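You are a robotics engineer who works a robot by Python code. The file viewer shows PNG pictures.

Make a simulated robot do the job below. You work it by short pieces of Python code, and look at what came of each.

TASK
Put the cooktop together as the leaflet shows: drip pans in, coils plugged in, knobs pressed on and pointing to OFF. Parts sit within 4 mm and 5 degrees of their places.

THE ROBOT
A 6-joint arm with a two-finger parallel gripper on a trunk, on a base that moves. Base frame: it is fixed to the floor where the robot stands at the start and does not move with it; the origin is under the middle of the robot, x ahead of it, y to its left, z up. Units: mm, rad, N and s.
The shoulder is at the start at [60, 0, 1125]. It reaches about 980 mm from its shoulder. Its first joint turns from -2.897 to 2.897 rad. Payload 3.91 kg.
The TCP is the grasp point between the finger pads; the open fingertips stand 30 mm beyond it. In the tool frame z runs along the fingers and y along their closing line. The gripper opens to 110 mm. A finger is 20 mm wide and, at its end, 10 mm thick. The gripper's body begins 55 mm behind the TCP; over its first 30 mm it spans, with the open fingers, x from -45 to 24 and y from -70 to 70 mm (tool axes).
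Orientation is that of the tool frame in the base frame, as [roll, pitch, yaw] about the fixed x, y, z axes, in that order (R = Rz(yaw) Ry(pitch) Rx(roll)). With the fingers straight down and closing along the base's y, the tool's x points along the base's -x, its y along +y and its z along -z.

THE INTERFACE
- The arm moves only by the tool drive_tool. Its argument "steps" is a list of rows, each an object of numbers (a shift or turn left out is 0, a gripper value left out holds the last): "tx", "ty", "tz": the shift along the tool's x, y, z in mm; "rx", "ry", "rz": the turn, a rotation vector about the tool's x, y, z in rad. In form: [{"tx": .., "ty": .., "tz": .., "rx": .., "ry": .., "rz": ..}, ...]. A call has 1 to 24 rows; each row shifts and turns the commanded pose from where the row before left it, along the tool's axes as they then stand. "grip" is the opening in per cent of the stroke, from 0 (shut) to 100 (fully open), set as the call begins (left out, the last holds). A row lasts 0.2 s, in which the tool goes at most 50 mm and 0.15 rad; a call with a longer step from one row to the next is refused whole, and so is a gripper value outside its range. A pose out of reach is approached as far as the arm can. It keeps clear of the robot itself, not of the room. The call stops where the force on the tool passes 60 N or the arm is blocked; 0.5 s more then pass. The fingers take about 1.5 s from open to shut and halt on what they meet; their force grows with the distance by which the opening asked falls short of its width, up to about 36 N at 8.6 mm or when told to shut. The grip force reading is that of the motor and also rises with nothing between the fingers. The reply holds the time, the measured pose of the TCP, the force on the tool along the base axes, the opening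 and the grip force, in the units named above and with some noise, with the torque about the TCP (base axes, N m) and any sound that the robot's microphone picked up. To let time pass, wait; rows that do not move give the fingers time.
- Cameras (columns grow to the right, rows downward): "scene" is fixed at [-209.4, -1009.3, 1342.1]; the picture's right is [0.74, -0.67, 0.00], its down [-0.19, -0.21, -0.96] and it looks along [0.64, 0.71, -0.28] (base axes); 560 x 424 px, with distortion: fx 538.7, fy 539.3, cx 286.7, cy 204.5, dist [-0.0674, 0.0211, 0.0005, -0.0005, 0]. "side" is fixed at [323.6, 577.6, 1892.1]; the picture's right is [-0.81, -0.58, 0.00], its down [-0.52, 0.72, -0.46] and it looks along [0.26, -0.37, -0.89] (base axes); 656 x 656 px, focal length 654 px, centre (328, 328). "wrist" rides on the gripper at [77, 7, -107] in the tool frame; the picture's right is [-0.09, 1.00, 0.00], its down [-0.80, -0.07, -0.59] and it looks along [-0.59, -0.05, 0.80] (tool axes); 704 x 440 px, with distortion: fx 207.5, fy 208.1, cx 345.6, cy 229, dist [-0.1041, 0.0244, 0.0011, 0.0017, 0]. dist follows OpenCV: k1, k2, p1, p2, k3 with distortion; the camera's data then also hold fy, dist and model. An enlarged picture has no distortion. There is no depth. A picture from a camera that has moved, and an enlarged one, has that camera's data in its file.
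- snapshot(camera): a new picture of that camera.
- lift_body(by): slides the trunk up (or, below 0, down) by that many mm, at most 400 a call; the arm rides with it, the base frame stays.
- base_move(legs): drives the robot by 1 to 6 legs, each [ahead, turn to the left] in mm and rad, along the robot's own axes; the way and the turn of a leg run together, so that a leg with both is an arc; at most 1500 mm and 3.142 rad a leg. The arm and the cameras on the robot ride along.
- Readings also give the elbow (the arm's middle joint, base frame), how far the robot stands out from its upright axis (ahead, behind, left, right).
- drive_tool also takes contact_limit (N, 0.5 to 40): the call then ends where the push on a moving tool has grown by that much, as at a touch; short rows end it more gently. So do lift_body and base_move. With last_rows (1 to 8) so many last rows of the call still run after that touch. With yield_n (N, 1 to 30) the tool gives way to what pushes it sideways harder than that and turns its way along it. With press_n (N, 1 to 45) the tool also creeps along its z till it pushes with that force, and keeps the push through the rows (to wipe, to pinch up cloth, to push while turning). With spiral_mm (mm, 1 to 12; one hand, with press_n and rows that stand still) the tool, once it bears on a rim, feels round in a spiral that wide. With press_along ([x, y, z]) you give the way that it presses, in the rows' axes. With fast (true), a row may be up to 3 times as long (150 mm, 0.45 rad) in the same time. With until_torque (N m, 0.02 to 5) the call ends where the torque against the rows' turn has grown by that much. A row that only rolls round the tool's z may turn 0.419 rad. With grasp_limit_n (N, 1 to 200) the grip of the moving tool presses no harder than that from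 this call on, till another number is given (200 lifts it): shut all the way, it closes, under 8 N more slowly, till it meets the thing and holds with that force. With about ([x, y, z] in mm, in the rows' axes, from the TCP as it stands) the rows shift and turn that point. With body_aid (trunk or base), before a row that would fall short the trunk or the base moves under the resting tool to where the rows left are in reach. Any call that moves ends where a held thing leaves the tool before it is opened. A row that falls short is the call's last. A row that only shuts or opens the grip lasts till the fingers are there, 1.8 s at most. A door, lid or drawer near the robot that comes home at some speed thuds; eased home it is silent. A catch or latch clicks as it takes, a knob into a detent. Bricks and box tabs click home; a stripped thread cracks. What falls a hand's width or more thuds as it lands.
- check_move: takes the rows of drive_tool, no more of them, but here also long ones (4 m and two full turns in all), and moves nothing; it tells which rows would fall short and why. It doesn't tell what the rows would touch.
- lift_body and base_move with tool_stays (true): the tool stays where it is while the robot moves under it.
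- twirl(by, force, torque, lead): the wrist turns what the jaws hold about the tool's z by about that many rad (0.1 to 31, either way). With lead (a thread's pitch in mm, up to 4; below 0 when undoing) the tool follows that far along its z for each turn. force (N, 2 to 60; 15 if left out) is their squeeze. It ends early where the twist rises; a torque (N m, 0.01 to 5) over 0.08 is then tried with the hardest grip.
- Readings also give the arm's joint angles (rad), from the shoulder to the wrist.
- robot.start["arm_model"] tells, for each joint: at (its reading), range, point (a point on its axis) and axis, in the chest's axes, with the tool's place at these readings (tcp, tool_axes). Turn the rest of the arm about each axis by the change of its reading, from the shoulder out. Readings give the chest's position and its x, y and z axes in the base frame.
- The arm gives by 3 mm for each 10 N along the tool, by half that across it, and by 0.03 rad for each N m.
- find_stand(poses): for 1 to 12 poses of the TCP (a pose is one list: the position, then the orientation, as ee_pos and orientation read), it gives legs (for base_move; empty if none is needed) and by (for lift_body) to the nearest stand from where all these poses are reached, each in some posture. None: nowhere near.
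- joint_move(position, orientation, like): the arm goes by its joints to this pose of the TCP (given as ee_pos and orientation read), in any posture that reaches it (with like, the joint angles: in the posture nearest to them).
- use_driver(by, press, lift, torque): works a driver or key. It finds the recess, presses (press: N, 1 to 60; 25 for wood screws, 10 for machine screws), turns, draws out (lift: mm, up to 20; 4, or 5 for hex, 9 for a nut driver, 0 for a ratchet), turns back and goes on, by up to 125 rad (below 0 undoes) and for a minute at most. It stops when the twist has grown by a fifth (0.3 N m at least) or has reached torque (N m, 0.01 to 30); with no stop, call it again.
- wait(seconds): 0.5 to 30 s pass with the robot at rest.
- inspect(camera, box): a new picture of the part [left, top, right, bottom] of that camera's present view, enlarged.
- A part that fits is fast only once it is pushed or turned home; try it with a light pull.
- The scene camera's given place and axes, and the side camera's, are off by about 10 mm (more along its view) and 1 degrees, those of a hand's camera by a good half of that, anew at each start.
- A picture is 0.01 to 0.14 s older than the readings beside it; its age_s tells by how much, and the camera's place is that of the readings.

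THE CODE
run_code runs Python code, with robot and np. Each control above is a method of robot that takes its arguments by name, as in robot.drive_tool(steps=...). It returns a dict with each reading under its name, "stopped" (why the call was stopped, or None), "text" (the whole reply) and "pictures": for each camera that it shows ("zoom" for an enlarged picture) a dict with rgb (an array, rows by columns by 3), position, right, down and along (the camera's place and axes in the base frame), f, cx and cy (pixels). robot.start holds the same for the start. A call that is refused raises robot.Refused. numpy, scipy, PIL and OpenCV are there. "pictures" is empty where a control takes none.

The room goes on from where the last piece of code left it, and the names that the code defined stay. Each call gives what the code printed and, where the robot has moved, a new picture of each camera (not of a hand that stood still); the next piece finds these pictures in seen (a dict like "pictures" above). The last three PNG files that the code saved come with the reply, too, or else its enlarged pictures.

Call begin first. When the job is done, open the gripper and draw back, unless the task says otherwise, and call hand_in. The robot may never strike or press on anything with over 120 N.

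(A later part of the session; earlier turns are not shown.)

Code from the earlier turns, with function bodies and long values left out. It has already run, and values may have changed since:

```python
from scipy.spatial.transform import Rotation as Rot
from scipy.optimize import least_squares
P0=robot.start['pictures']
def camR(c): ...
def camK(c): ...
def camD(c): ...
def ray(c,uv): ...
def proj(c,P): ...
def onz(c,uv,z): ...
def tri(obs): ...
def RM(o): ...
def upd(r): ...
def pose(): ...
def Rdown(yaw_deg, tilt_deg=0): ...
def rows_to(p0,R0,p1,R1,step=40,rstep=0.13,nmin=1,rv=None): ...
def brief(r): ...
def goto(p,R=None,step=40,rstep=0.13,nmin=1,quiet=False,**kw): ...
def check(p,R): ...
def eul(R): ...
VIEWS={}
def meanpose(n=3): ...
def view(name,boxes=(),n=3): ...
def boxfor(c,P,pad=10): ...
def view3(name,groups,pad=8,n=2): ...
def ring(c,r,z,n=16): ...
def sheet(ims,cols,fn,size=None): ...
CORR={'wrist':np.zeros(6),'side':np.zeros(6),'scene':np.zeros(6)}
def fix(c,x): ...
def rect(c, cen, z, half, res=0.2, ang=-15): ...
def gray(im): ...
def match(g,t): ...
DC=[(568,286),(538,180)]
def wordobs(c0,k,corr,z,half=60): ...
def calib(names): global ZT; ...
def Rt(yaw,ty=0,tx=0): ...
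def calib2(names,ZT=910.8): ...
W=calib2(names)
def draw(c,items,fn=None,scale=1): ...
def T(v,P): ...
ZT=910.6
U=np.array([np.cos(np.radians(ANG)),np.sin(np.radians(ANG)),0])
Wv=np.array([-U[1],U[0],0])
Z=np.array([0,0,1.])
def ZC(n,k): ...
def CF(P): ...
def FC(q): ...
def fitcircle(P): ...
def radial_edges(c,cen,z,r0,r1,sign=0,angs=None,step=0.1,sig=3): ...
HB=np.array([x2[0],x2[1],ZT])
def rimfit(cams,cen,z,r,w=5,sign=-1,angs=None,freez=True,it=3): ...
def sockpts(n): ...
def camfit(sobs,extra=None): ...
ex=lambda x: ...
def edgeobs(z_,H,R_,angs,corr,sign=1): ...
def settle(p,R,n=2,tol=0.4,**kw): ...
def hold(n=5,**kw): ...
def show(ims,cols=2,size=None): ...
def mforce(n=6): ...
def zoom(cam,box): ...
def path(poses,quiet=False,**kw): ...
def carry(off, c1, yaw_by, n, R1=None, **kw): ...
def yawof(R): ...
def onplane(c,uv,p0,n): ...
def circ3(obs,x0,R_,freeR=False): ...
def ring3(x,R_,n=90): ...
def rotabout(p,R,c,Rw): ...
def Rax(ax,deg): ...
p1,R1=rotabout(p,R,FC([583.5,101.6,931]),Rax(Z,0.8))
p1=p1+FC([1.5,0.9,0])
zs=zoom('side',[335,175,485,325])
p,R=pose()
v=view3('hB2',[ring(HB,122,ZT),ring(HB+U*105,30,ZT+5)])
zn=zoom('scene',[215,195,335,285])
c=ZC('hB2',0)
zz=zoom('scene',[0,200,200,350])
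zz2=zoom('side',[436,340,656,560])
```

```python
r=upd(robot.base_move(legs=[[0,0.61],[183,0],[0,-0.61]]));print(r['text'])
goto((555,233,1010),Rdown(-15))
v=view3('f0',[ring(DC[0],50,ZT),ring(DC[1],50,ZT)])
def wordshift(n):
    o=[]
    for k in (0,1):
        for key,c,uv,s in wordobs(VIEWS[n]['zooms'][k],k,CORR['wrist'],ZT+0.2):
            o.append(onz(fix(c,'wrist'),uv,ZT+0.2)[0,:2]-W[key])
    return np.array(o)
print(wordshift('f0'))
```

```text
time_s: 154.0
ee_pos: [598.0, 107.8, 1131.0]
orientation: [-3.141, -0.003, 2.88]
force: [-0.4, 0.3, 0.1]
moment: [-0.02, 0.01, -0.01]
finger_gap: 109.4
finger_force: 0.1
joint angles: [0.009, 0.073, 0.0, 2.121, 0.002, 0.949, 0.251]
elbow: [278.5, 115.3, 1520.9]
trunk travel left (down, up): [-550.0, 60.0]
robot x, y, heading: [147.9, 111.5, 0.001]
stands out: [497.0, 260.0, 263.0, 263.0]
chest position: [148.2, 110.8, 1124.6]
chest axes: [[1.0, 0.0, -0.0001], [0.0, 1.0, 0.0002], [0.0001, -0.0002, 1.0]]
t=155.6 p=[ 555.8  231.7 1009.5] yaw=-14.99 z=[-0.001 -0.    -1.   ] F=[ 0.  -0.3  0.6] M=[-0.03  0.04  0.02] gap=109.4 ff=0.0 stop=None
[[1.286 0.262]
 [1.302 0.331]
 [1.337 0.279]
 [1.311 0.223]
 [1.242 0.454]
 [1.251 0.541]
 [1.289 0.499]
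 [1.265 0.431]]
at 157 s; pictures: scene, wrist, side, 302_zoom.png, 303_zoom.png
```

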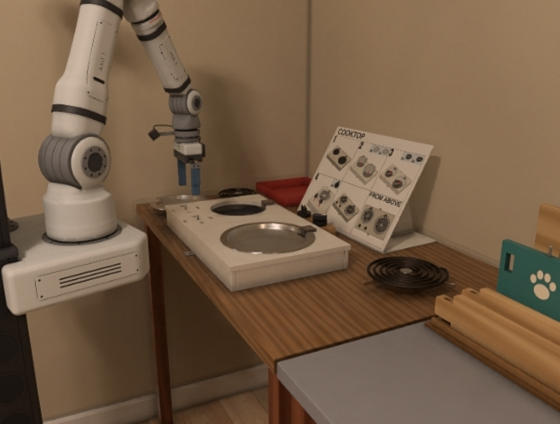

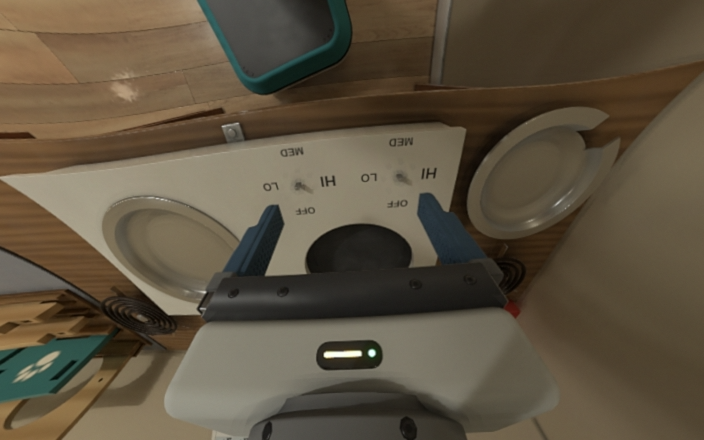

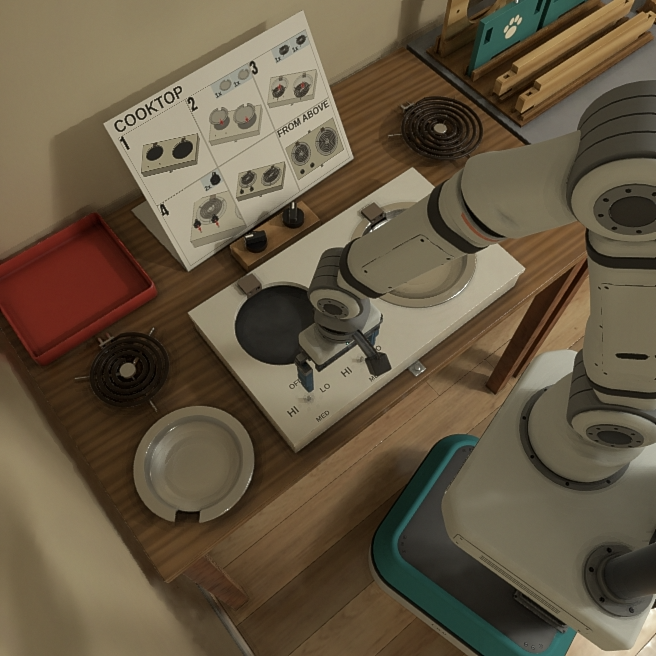

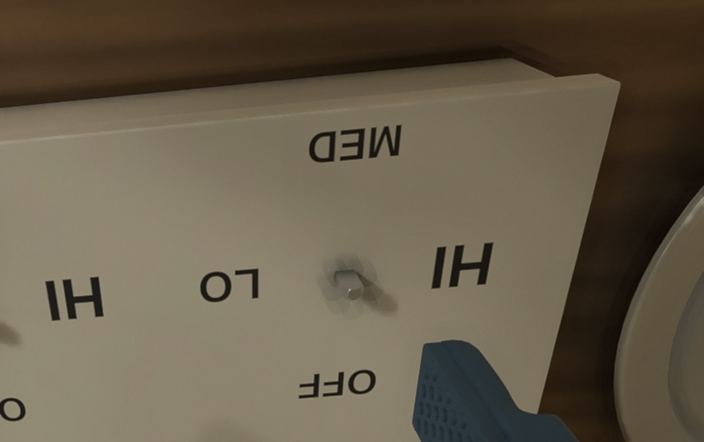

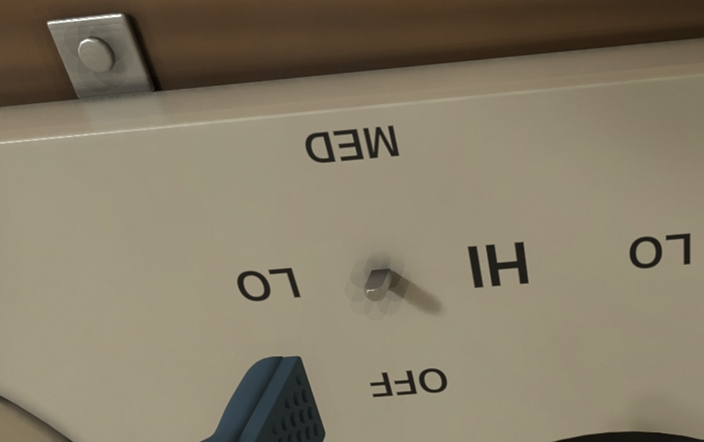

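```python
def truecam(z0,box=None):
    # camera pose from the eight words, in one enlarged picture
    o=wordobs(z0,0,CORR['wrist'],ZT+0.2)+wordobs(z0,1,CORR['wrist'],ZT+0.2)
    def f(x): return np.r_[np.concatenate([(onz(fix(z0,CORR['wrist']+x),uv,ZT+0.2)[0,:2]-W[k])/0.03 for k,c,uv,s in o]),x[:3]/0.003,x[3:]/2]
    s=least_squares(f,np.zeros(6),x_scale=[.001]*3+[1]*3)
    return fix(z0,CORR['wrist']+s.x),len(o)
c_=fix(VIEWS['f0']['cam'],'wrist')
z0=VIEWS['f0']['cam']; pc,Rc=VIEWS['f0']['p'],VIEWS['f0']['R']
HEp=Rc.T@(c_['position']-pc);HER=Rc.T@camR(c_); print(HEp,HER)
def toolfromcam(c):
    R=camR(c)@HER.T; return c['position']-R@HEp,R
def probe(lbl):
    r=upd(robot.wait(seconds=0.5))
    z=robot.inspect(camera='wrist',box=[250,125,450,225])['pictures']['zoom']
    c,n=truecam(z); p,R=toolfromcam(c); tip=p+R[:,2]*100
    pr,Rr=pose()
    print(lbl,'read',CF(pr),round(yawof(Rr),2),'true',CF(p),round(yawof(R),2),'true@top',CF(tip)[:2],'err',CF(pr-p),n)
probe('start')
for i in range(2): upd(robot.drive_tool(steps=[{}]*2)); probe('zero')
for i in range(3): upd(robot.drive_tool(steps=[dict(ty=1)])); probe('ty+1')
for i in range(3): upd(robot.drive_tool(steps=[dict(ty=-1)])); probe('ty-1')
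for i in range(2): upd(robot.drive_tool(steps=[dict(tz=2)]*4)); probe('tz+8')
for i in range(2): upd(robot.drive_tool(steps=[dict(tz=-2)]*4,contact_limit=5)); probe('tz-8 cl')
for i in range(2): upd(robot.drive_tool(steps=[dict(tx=-2)]*4)); probe('tx-8')
```

```text
[  87.105    4.52  -111.265] [[-0.088 -0.795 -0.6  ]
 [ 0.996 -0.073 -0.049]
 [-0.005 -0.602  0.798]]
start read [ 477.702  366.972 1009.6  ] -14.99 true [ 476.573  366.337 1009.904] -14.95 true@top [476.128 366.271] err [ 1.129  0.635 -0.304] 8
zero read [ 477.702  366.972 1009.6  ] -14.99 true [ 476.567  366.333 1009.905] -14.95 true@top [476.121 366.265] err [ 1.135  0.639 -0.305] 8
zero read [ 477.702  366.972 1009.6  ] -14.99 true [ 476.57   366.33  1009.901] -14.95 true@top [476.126 366.263] err [ 1.132  0.642 -0.301] 8
ty+1 read [ 477.786  367.822 1009.1  ] -14.99 true [ 477.065  367.26  1009.679] -14.95 true@top [476.637 367.193] err [ 0.721  0.562 -0.579] 8
ty+1 read [ 477.458  368.666 1010.   ] -14.99 true [ 476.736  368.621 1010.527] -14.95 true@top [476.292 368.576] err [ 0.722  0.045 -0.527] 8
ty+1 read [ 477.427  370.727 1008.7  ] -14.99 true [ 477.451  369.726 1009.747] -14.95 true@top [476.992 369.652] err [-0.025  1.001 -1.047] 8
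ty-1 read [ 476.492  369.961 1009.2  ] -14.99 true [ 477.048  368.897 1009.579] -14.96 true@top [476.625 368.819] err [-0.556  1.064 -0.379] 8
ty-1 read [ 477.175  369.729 1008.5  ] -14.99 true [ 476.793  368.137 1010.181] -14.95 true@top [476.354 368.063] err [ 0.382  1.592 -1.681] 8
ty-1 read [ 477.175  369.729 1008.5  ] -14.99 true [ 476.778  368.138 1010.204] -14.95 true@top [476.351 368.067] err [ 0.397  1.591 -1.704] 8
tz+8 read [ 478.52   367.397 1003.3  ] -14.99 true [ 477.264  367.161 1003.431] -14.95 true@top [476.819 367.087] err [ 1.256  0.236 -0.131] 8
tz+8 read [478.579 368.343 993.7  ] -14.99 true [477.537 367.388 994.678] -14.96 true@top [477.119 367.294] err [ 1.042  0.955 -0.978] 8
tz-8 cl read [ 477.148  368.273 1001.5  ] -14.99 true [ 477.422  367.038 1002.574] -14.95 true@top [477.008 366.979] err [-0.274  1.236 -1.074] 8
tz-8 cl read [ 477.677  368.621 1009.9  ] -14.99 true [ 477.511  367.837 1010.883] -14.94 true@top [477.064 367.794] err [ 0.165  0.784 -0.983] 8
tx-8 read [ 484.131  368.476 1009.6  ] -14.99 true [ 484.393  367.164 1010.345] -14.94 true@top [483.957 367.104] err [-0.262  1.311 -0.745] 8
tx-8 read [ 493.213  367.788 1010.1  ] -14.99 true [ 493.406  367.374 1010.635] -14.94 true@top [492.957 367.333] err [-0.193  0.413 -0.535] 8
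at 175 s; pictures: scene, wrist, side, 342_zoom.png, 345_zoom.png, 348_zoom.png
```

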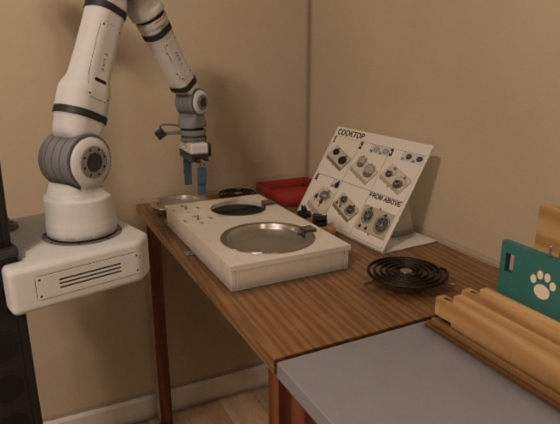

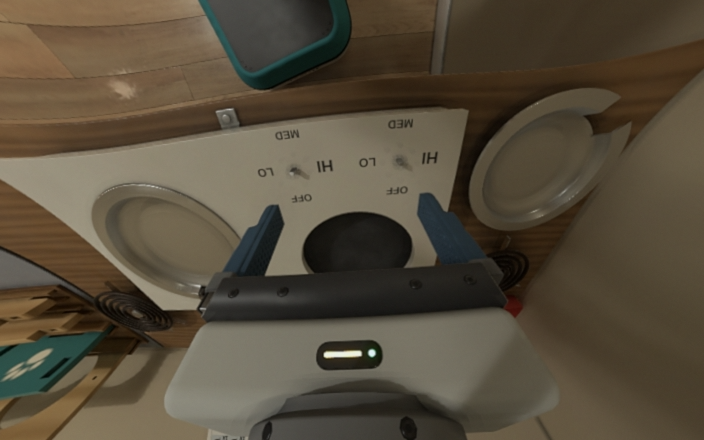

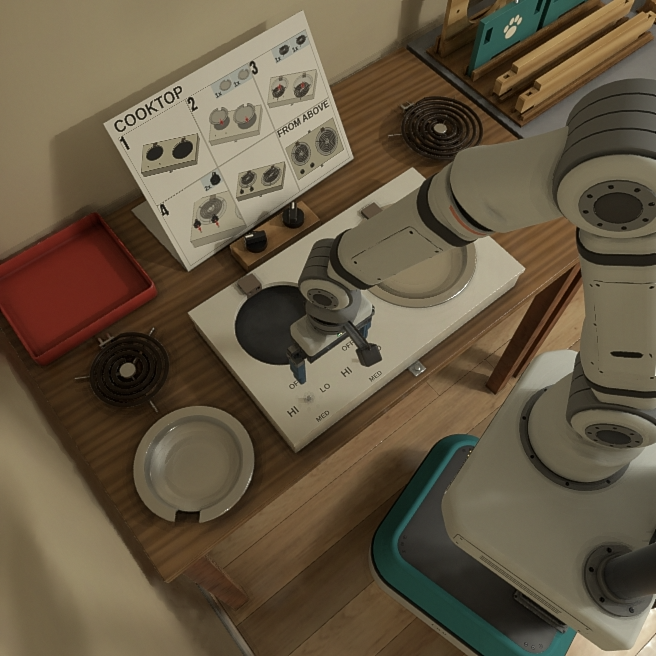

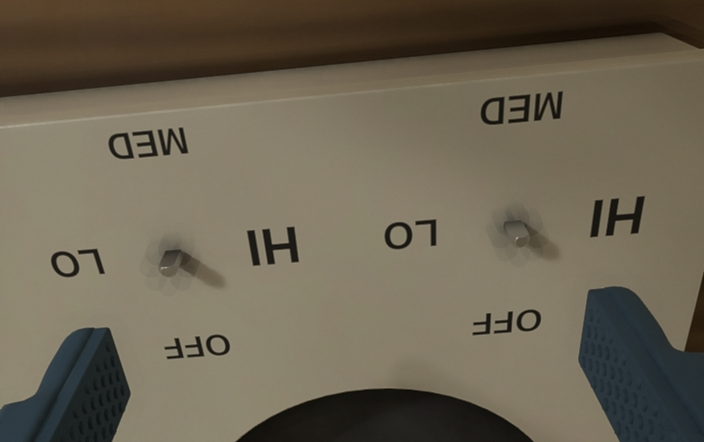

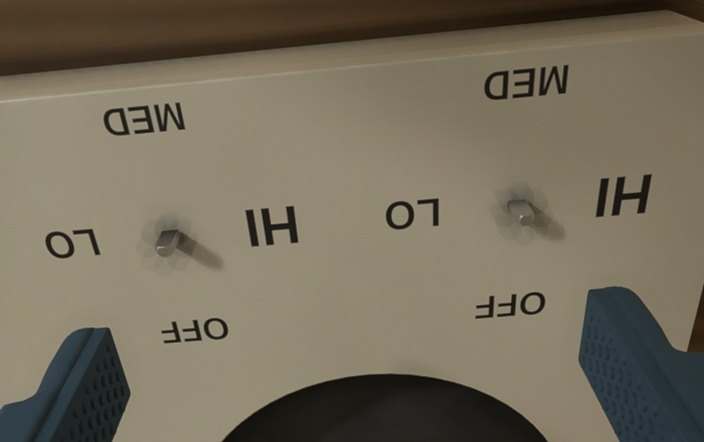

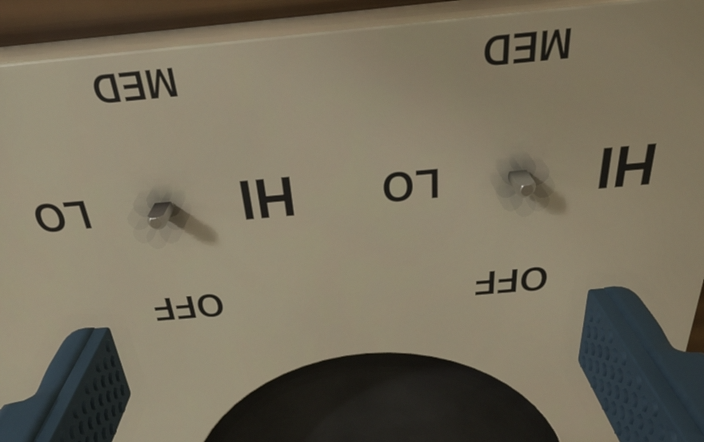

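```python
PS=np.array([668,470,878.5])
goto(PS+U*50+Z*140,Rdown(-15))
view3('pS0',[ring(PS,110,878)])
goto(PS-Wv*20+Z*110,Rdown(45))
view3('pS1',[ring(PS,110,878),ring((620,538),35,878)])
c0=ZC('pS0',0);c1=ZC('pS1',0)
x,e=rimfit([c0,c1],PS,878.5,93.5,w=10,it=4);print(x,e)
PSc=x
show([draw(c,[(ring(x,x[3],x[2],60),'red','p')]) for c in (c0,c1)]+[VIEWS['pS1']['zooms'][1]['rgb']],2)
```

```text
t=177.1 p=[ 717.3  458.1 1018.8] yaw=-14.99 z=[-0.003 -0.001 -1.   ] F=[ 0.7 -0.1  0.3] M=[-0.01 -0.01 -0.01] gap=109.4 ff=0.0 stop=None
t=180.2 p=[661.1 449.8 989. ] yaw=45.24 z=[ 0.007  0.003 -1.   ] F=[ 0.2 -1.3 -0.2] M=[ 0.05 -0.01  0.03] gap=109.4 ff=0.1 stop=None
[663.084 466.964 880.932  93.088] 0.3848027647322354
at 181 s; pictures: scene, wrist, side, v009.png
```

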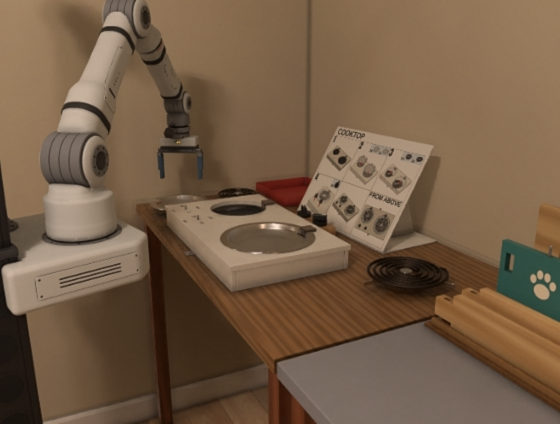

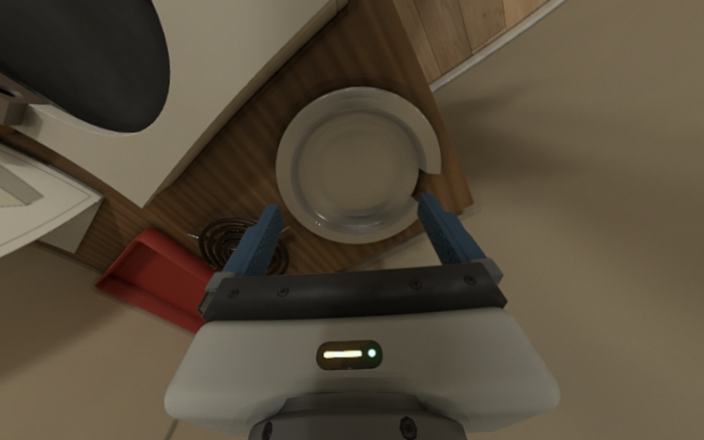

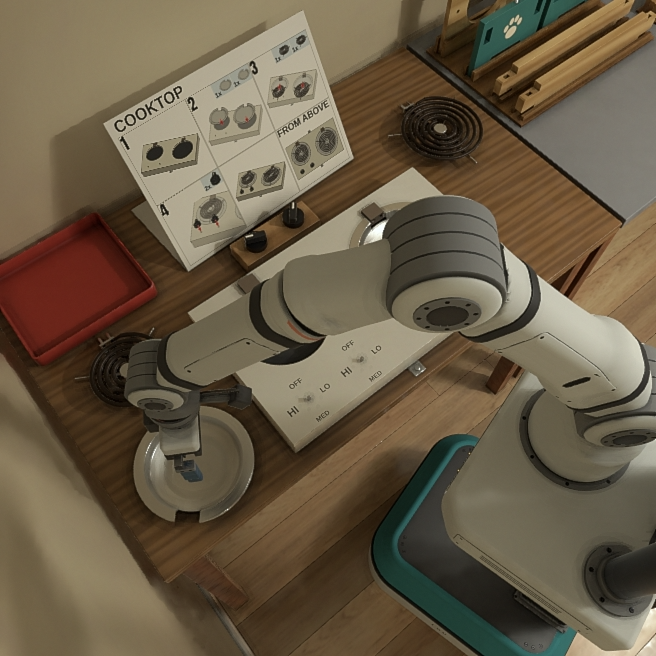

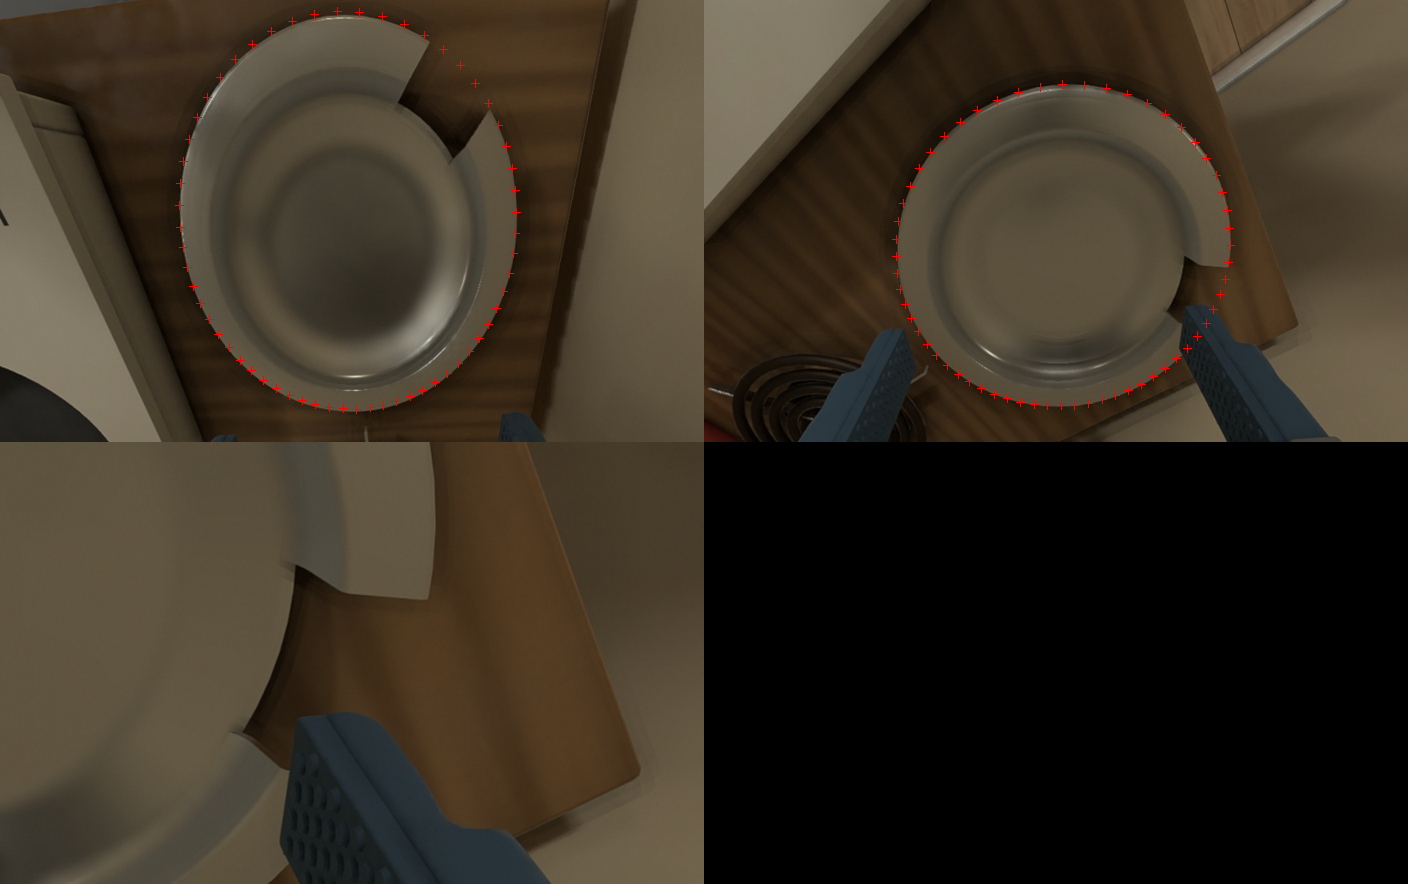

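```python
def rimfit(cams,cen,z,r,w=5,sign=-1,angs=None,freez=True,it=3):
    x=np.array([cen[0],cen[1],z,r],float)
    for k in range(it):
        obs=[]
        for c in cams:
            E=radial_edges(c,x,x[2],x[3]-w,x[3]+w,sign,angs=angs); obs.append((c,proj(c,E)))
        def f(y):
            return np.r_[np.concatenate([np.linalg.norm(onz(c,uv,y[2])[:,:2]-y[:2],axis=1)-y[3] for c,uv in obs]),0 if freez else (y[2]-z)*100]
        s=least_squares(f,x,loss='cauchy',f_scale=0.3); x=s.x; w=max(2,w*0.6)
    return x,np.median(np.abs(s.fun))
x0,e=rimfit([c0],PSc,879.3,93.5,freez=False);x1,e1=rimfit([c1],PSc,879.3,93.5,freez=False);print(x0,e,x1,e1)
nA=onz(c0,[(429,42),(490,111)],879.3);m=nA.mean(0)-x0[:3];NA=np.degrees(np.arctan2(m[1],m[0]));d=nA[1]-nA[0]
print(nA,NA,np.degrees(np.arctan2(d[1],d[0]))+90,np.linalg.norm(d))
PSc=(x0+x1)/2
GA=np.radians(NA-180); gd=np.array([np.cos(GA),np.sin(GA),0])
G=np.array([PSc[0],PSc[1],0])+gd*84
RG=Rdown(NA-90)
goto(G+Z*980,RG,grip=30)
goto(G+Z*918,RG,step=20)
v=view('gS',[(280,130,420,260),(300,20,704,280)])
show([draw(ZC('gS',0),[(ring(PSc,PSc[3],879.3,180),'red','p'),(ring(PSc,76.5,879.8,180),'yellow','p')]),draw(ZC('gS',1),[(ring(PSc,PSc[3],879.3,90),'red','p')])],2)
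print(G,pose()[0])
```

```text
[664.403 466.27  879.3    94.015] 0.09875553143487537 [663.301 467.712 879.3    93.754] 0.10435073124541105
[[596.183 530.752 879.3  ]
 [627.859 552.714 879.3  ]] 124.76609594663412 124.73538918632744 38.54448464118441
t=182.4 p=[713.6 400.3 977.8] yaw=34.76 z=[-0.002 -0.001 -1.   ] F=[-0.2 -0.1 -0.2] M=[ 0.   -0.03  0.  ] gap=33.2 ff=0.1 stop=None
t=183.5 p=[711.8 395.5 918.1] yaw=34.76 z=[-0.004 -0.002 -1.   ] F=[ 0.2 -0.2 -0.1] M=[-0.01 -0.03  0.  ] gap=33.2 ff=0.0 stop=None
[711.751 397.986   0.   ] [711.9 395.6 918.4]
at 185 s; pictures: scene, wrist, side, v010.png
```

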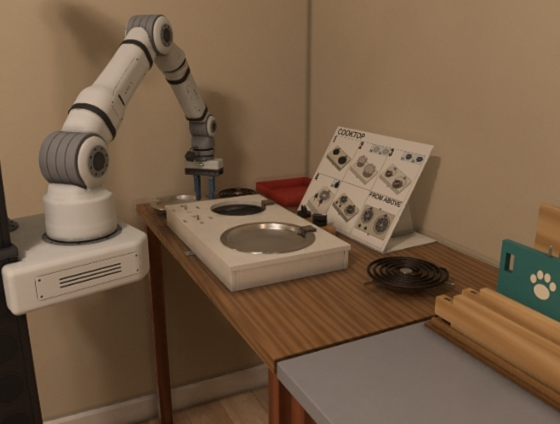

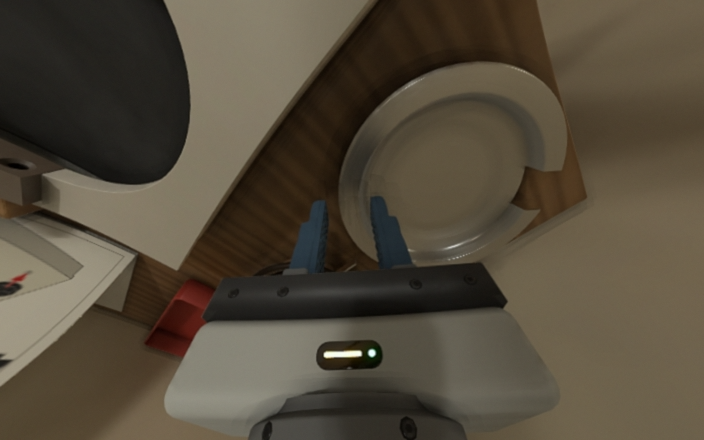

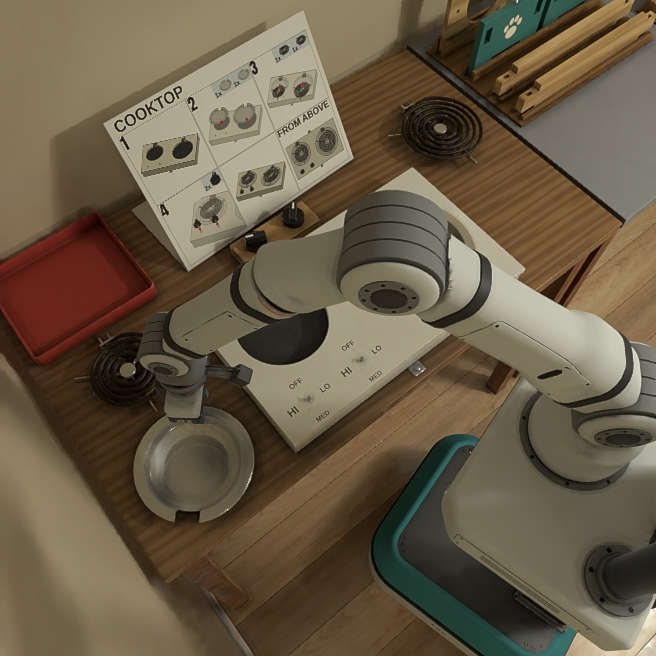

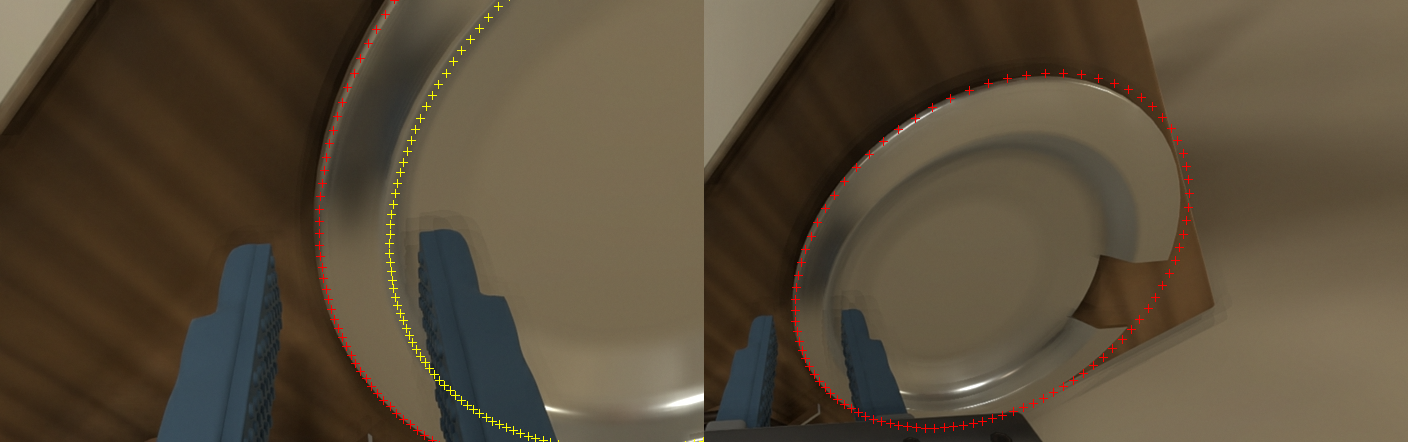

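```python
def rimfitR(c,cen,z,r,w=4,sign=-1,angs=None):
    x=np.array([cen[0],cen[1],z],float)
    for k in range(4):
        uv=proj(c,radial_edges(c,x,x[2],r-w,r+w,sign,angs=angs))
        s=least_squares(lambda y:np.linalg.norm(onz(c,uv,y[2])[:,:2]-y[:2],axis=1)-r,x,loss='cauchy',f_scale=0.3); x=s.x; w=max(1.5,w*0.6)
    return x,np.median(np.abs(s.fun))
x,e=rimfitR(ZC('gS',1),PSc,878.5,93.7);print(x,e)
p,R=pose(); print(R.T@(x-p))
def rel(d=(0,0,0),rv=(0,0,0),n=1,quiet=False,**kw):
    # shift d and turn rv given in base axes, relative to the commanded pose
    p,R=pose(); R1=Rot.from_rotvec(rv).as_matrix()@R
    rows=rows_to(p,R,p+np.array(d,float),R1,45,0.13,n)
    r=upd(robot.drive_tool(steps=rows,**kw))
    if not quiet or r['stopped']: brief(r)
    return r
tgt=np.array([x[0],x[1],0])+gd*84.3+Z*(x[2]+30-4.5)
print(tgt-p)
rel(tgt-p,n=5,contact_limit=5)
hold(8,grip=0)
rel(Z*15,n=8)
print(mforce(3))
v=view('gS1',[(290,160,410,250),(300,20,704,280)])
show([z['rgb'] for z in v['zooms']],2)
```

```text
[665.178 465.707 877.546] 0.2877393047217325
[-1.661 84.21  40.901]
[  1.348   0.855 -15.354]
t=186.5 p=[712.2 398.3 904.1] yaw=34.76 z=[-0.002 -0.001 -1.   ] F=[-0.2 -0.5  0.7] M=[ 0.04  0.03 -0.03] gap=33.2 ff=0.1 stop=None
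t=188.6 p=[712.  396.3 905.6] yaw=34.76 z=[-0.002  0.008 -1.   ] F=[1.  0.2 2.3] M=[ 0.13  0.14 -0.03] gap=20.0 ff=36.2 stop=None
t=190.5 p=[712.9 396.  917.8] yaw=34.81 z=[ 0.003  0.001 -1.   ] F=[-0.9  0.  -1.2] M=[-0.06 -0.04 -0.03] gap=18.9 ff=36.3 stop=None
(array([ 0.023,  0.24 , -1.207]), array([-0.057, -0.04 , -0.003]))
at 194 s; pictures: scene, wrist, side, v011.png
```

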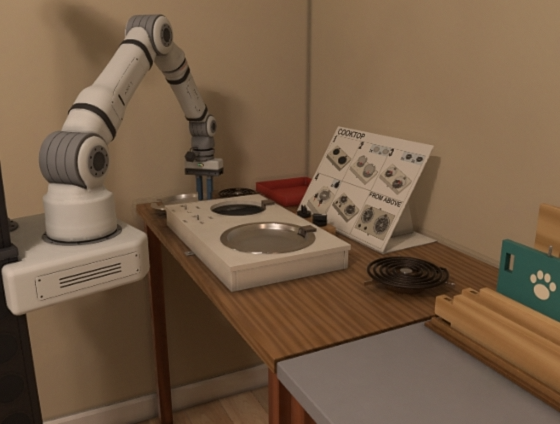

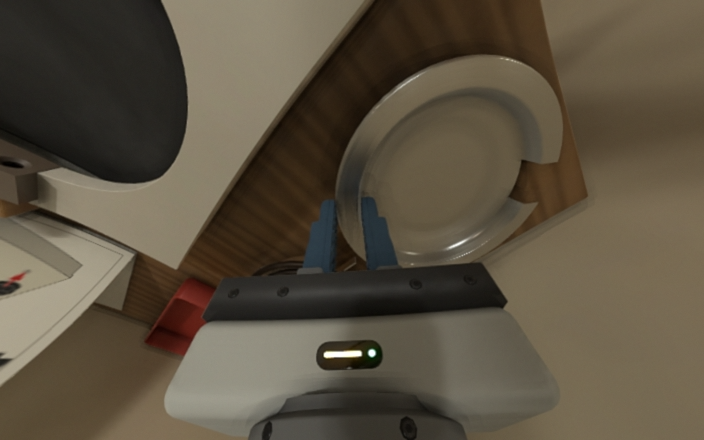

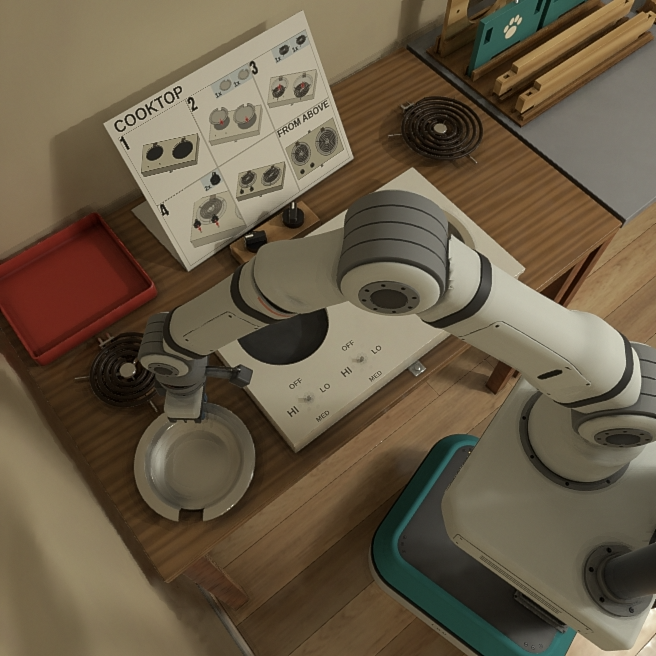

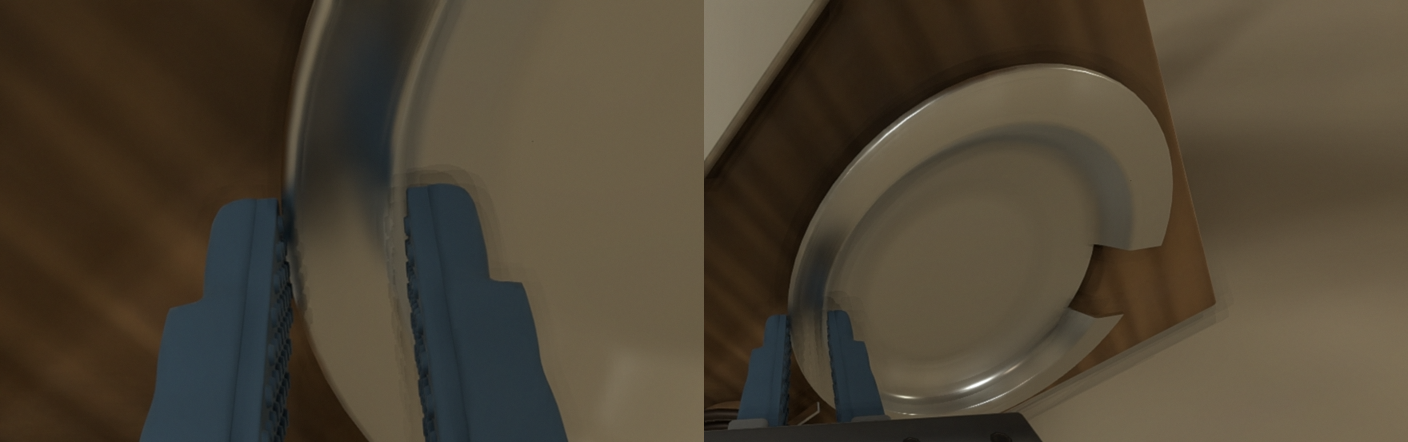

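```python
rel(Z*12,n=6)
print(mforce(4))
v2=view('gS2',[(290,160,410,250),(300,20,704,280)])
def ringT(x,R_,p,R,n=90):
    # x: centre in the tool frame (3), tilt about x, tilt about y
    Rl=Rot.from_rotvec([x[3],x[4],0]).as_matrix(); a=np.linspace(0,2*np.pi,n,endpoint=False)
    return p+(x[:3]+np.c_[R_*np.cos(a),R_*np.sin(a),0*a]@Rl.T)@R.T
def camtool(z):
    # the same picture with its camera given in the tool frame
    d=dict(z); d['position']=HEp; d['right'],d['down'],d['along']=HER.T; return d
def inhand_ring(z,x0,R_,w=5,angs=np.arange(0,360,4)):
    from scipy.ndimage import map_coordinates,gaussian_filter1d
    c=camtool(z); g=gray(c['rgb']); x=np.array(x0,float)
    for k in range(5):
        Rl=Rot.from_rotvec([x[3],x[4],0]).as_matrix(); rs=np.arange(R_-w,R_+w,0.1); uvs=[]
        for a in np.radians(angs):
            uv=proj(c,x[:3]+np.c_[rs*np.cos(a),rs*np.sin(a),0*rs]@Rl.T)
            if uv.min()<1 or uv[:,0].max()>g.shape[1]-2 or uv[:,1].max()>g.shape[0]-2: continue
            pr=-gaussian_filter1d(map_coordinates(g,[uv[:,1],uv[:,0]],order=1),3,order=1); i=np.argmax(pr)
            if 2<i<len(rs)-3: uvs.append(uv[i])
        f=lambda y:np.linalg.norm(onplane(c,uvs,y[:3],Rot.from_rotvec([y[3],y[4],0]).as_matrix()[:,2])-y[:3],axis=1)-R_
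        s=least_squares(f,x,loss='cauchy',f_scale=0.3,x_scale=[1,1,1,.01,.01]); x=s.x; w=max(1.5,w*0.7)
    return x,np.median(np.abs(s.fun))
for vv in (v,v2):
    x,e=inhand_ring(vv['zooms'][1],[0,84,32,0.07,0],93.7);print(x[:3],np.degrees(x[3:]),e)
XS=x
show([v2['zooms'][0]['rgb'],draw(camtool(v2['zooms'][1]),[(ringT(x,93.7,np.zeros(3),np.eye(3),60),'red','p')])],2)
```

```text
t=195.1 p=[712.4 396.8 930. ] yaw=34.81 z=[ 0.004  0.003 -1.   ] F=[0.3 0.4 0.4] M=[-0.01  0.   -0.01] gap=0.0 ff=24.7 stop=None
(array([-0.072,  0.115, -0.323]), array([ 0.003,  0.002, -0.01 ]))
[ 1.883 83.686 35.106] [ 4.658 -2.303] 0.22407082825455404
[ 2.432 83.944 31.988] [6.844 0.176] 0.517666910620882
at 199 s; pictures: scene, wrist, side, v012.png
```

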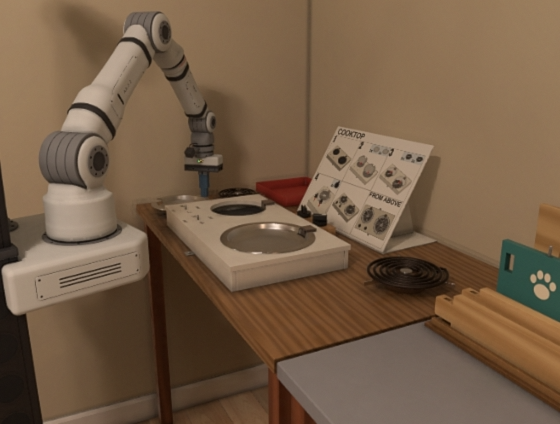

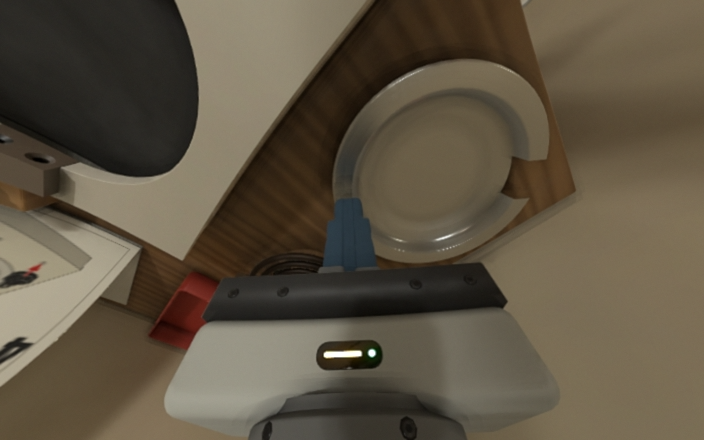

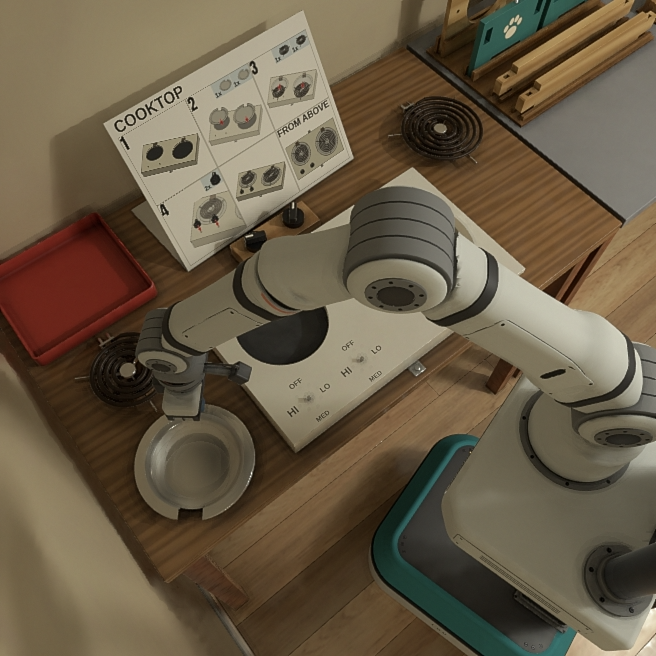

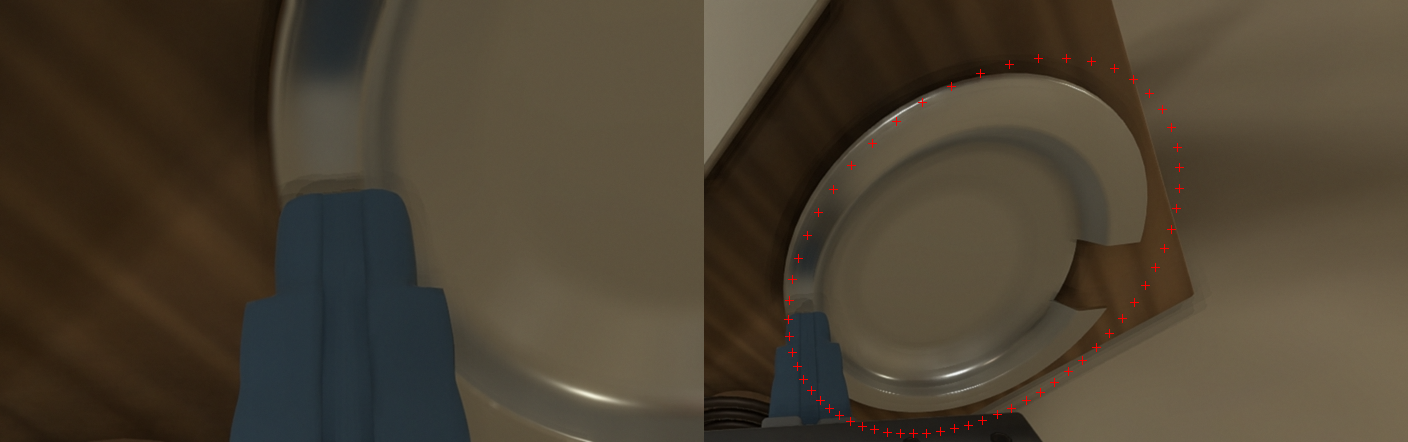

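```python
hold(4,grip=30)
v=view('gS3',[(300,20,704,280)])
c=ZC('gS3',0)
x,e=rimfitR(c,PSc[:2]+gd[:2]*3,878,93.7,w=7);print(x,e)
show([draw(c,[(ring(x,93.7,x[2],60),'red','p')])],1)
p,R=pose(); print(R.T@(x-p))
```

```text
t=200.4 p=[712.7 396.9 930.4] yaw=34.81 z=[ 0.002  0.002 -1.   ] F=[ 0.9 -0.1  0.1] M=[0.01 0.   0.04] gap=33.0 ff=0.1 stop=None
[664.286 462.311 879.062] 0.20351713548565442
[ 2.56  81.313 51.379]
at 202 s; pictures: scene, wrist, side, v013.png
```

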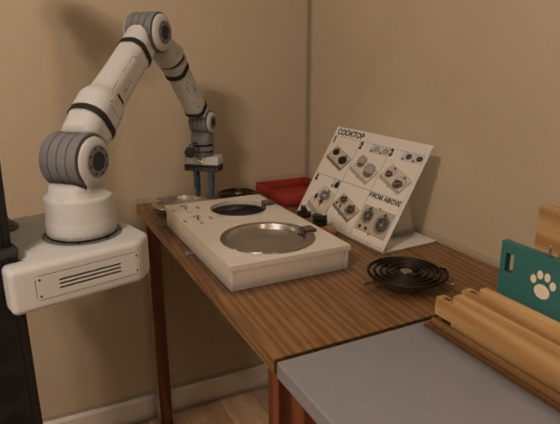

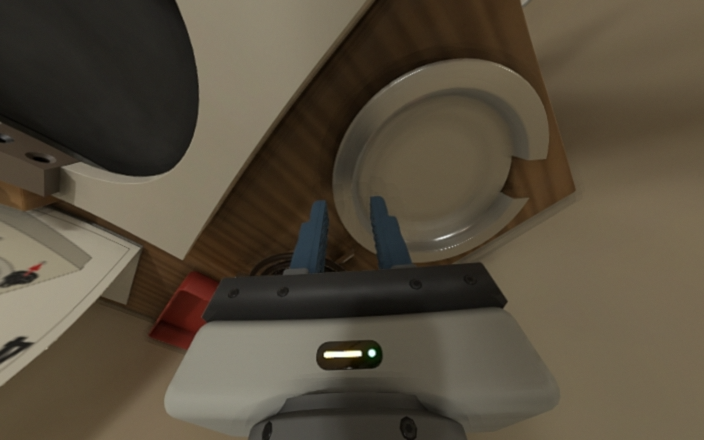

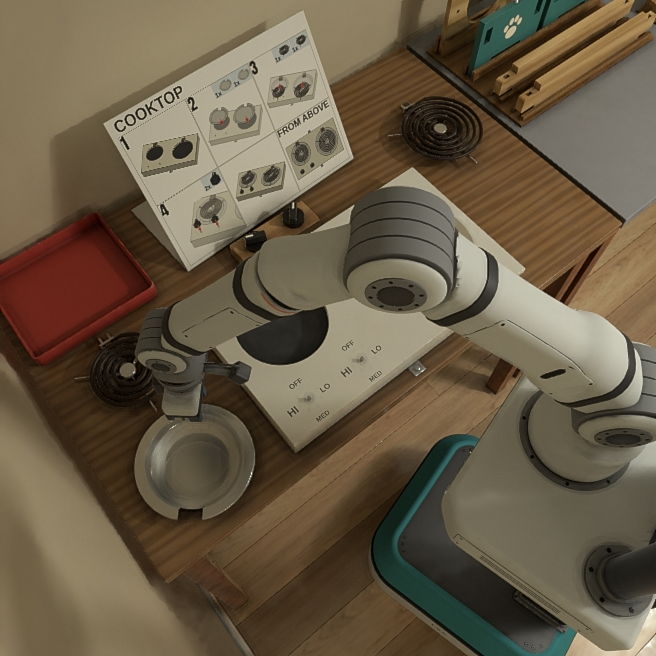

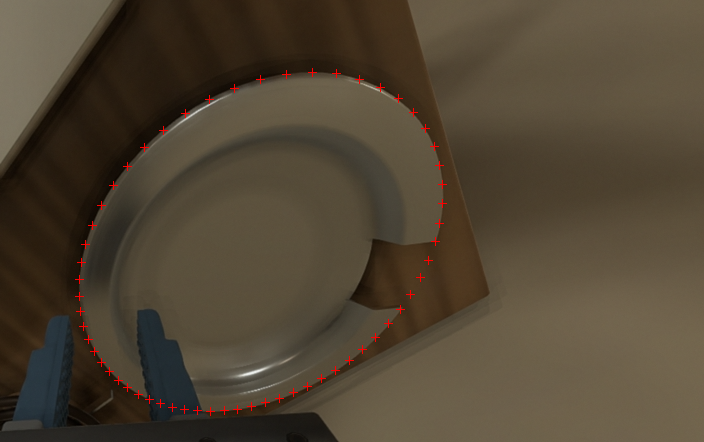

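```python
tgt=np.array([x[0],x[1],0])+gd*83.2+Z*(878.6+22)
print(tgt-p)
rel(tgt-p,n=8,contact_limit=4)
v=view('gS4',[(300,20,704,280)])
c=ZC('gS4',0)
x,e=rimfitR(c,x,x[2],93.7,w=4);print(x,e)
p,R=pose(); print(R.T@(x-p))
show([draw(c,[(ring(x,93.7,x[2],60),'red','p')])],1)
```

```text
[ -0.971  -2.936 -29.8  ]
t=204.0 p=[711.2 393.1 900.4] yaw=34.76 z=[ 0.002  0.004 -1.   ] F=[-0.7  0.5 -0.3] M=[-0.03 -0.01 -0.01] gap=33.0 ff=0.1 stop=None
[664.234 464.057 880.042] 0.2946839562229542
[-1.641 85.014 20.9  ]
at 206 s; pictures: scene, wrist, side, v014.png
```

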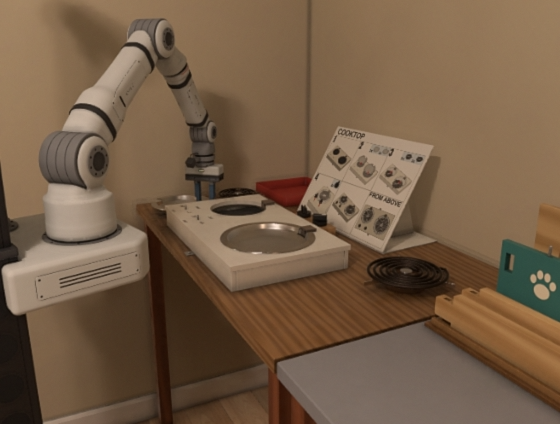

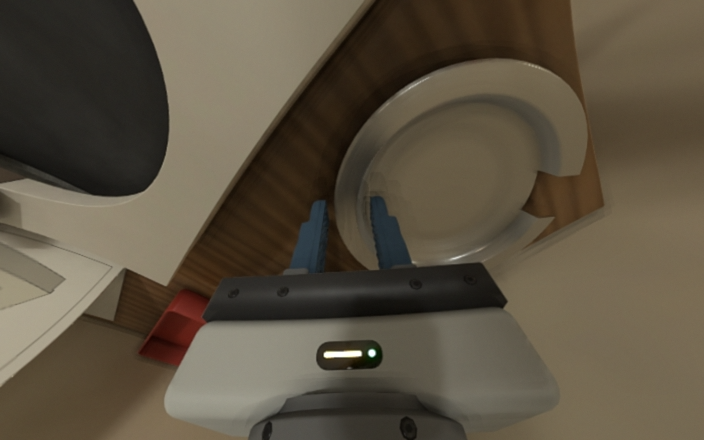

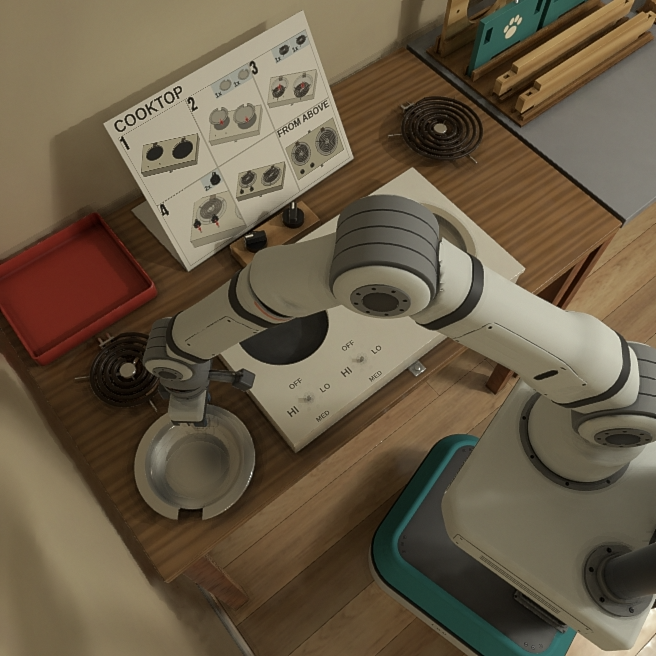

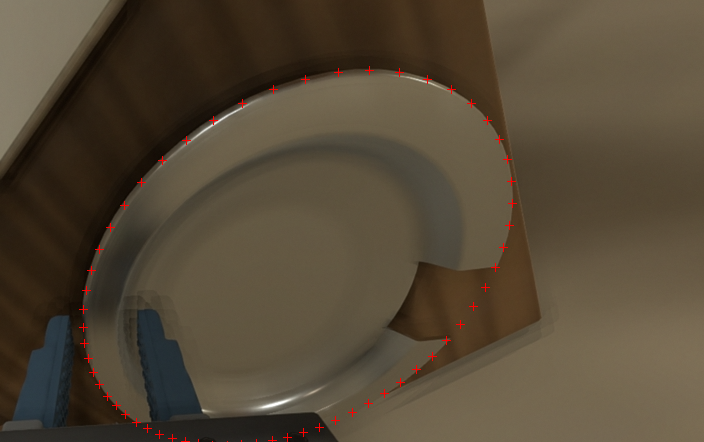

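```python
hold(8,grip=0)
def inh(lbl,x0):
    z=robot.inspect(camera='wrist',box=[300,20,704,280])['pictures']['zoom']
    x,e=inhand_ring(z,x0,93.7,w=6);print(lbl,x[:3],np.degrees(x[3:]),round(e,2),'edge z',round(x[2]-93.7*np.sin(x[3]),1)); return x,z
x,z1=inh('closed',[-1.6,84,22,0,0])
for i in range(4):
    rel(Z*5,n=3)
    x,z2=inh('up',x)
print(mforce(6))
x,z3=inh('later',x)
show([draw(camtool(z3),[(ringT(x,93.7,np.zeros(3),np.eye(3),60),'red','p')])],1)
```

```text
t=207.7 p=[712.7 394.  902.3] yaw=34.70 z=[-0.004  0.011 -1.   ] F=[0.2 0.7 3.1] M=[0.2  0.18 0.  ] gap=20.8 ff=36.3 stop=None
closed [ 3.308 82.817 24.594] [ 0.043 -1.853] 0.2 edge z 24.5
t=208.8 p=[711.3 393.2 907.1] yaw=34.64 z=[-0.003  0.005 -1.   ] F=[1.1 1.1 3.5] M=[ 0.27  0.18 -0.08] gap=19.9 ff=35.7 stop=None
up [ 1.758 82.49  25.327] [-2.071 -2.064] 0.33 edge z 28.7
t=209.6 p=[711.4 394.9 911.9] yaw=34.70 z=[-0.003  0.002 -1.   ] F=[0.1 0.7 0.5] M=[ 0.15  0.12 -0.04] gap=19.7 ff=36.2 stop=None
up [ 1.633 82.396 25.773] [-3.171 -2.652] 0.3 edge z 31.0
t=210.6 p=[711.2 394.4 917.7] yaw=34.53 z=[-0.001  0.001 -1.   ] F=[1.3 0.5 0.1] M=[ 0.11  0.05 -0.06] gap=19.4 ff=36.0 stop=None
up [ 2.491 82.792 24.639] [-1.513  0.138] 0.39 edge z 27.1
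t=211.6 p=[711.2 393.1 921.9] yaw=34.70 z=[-0.003 -0.001 -1.   ] F=[ 0.3 -0.7  0.7] M=[ 0.05  0.05 -0.02] gap=19.1 ff=36.1 stop=None
up [ 2.676 82.843 23.873] [-2.114  0.275] 0.38 edge z 27.3
(array([ 0.083, -0.078,  0.742]), array([ 0.1  ,  0.07 , -0.022]))
later [ 3.428 83.049 22.421] [-1.718  1.42 ] 0.38 edge z 25.2
at 215 s; pictures: scene, wrist, side, v015.png
```

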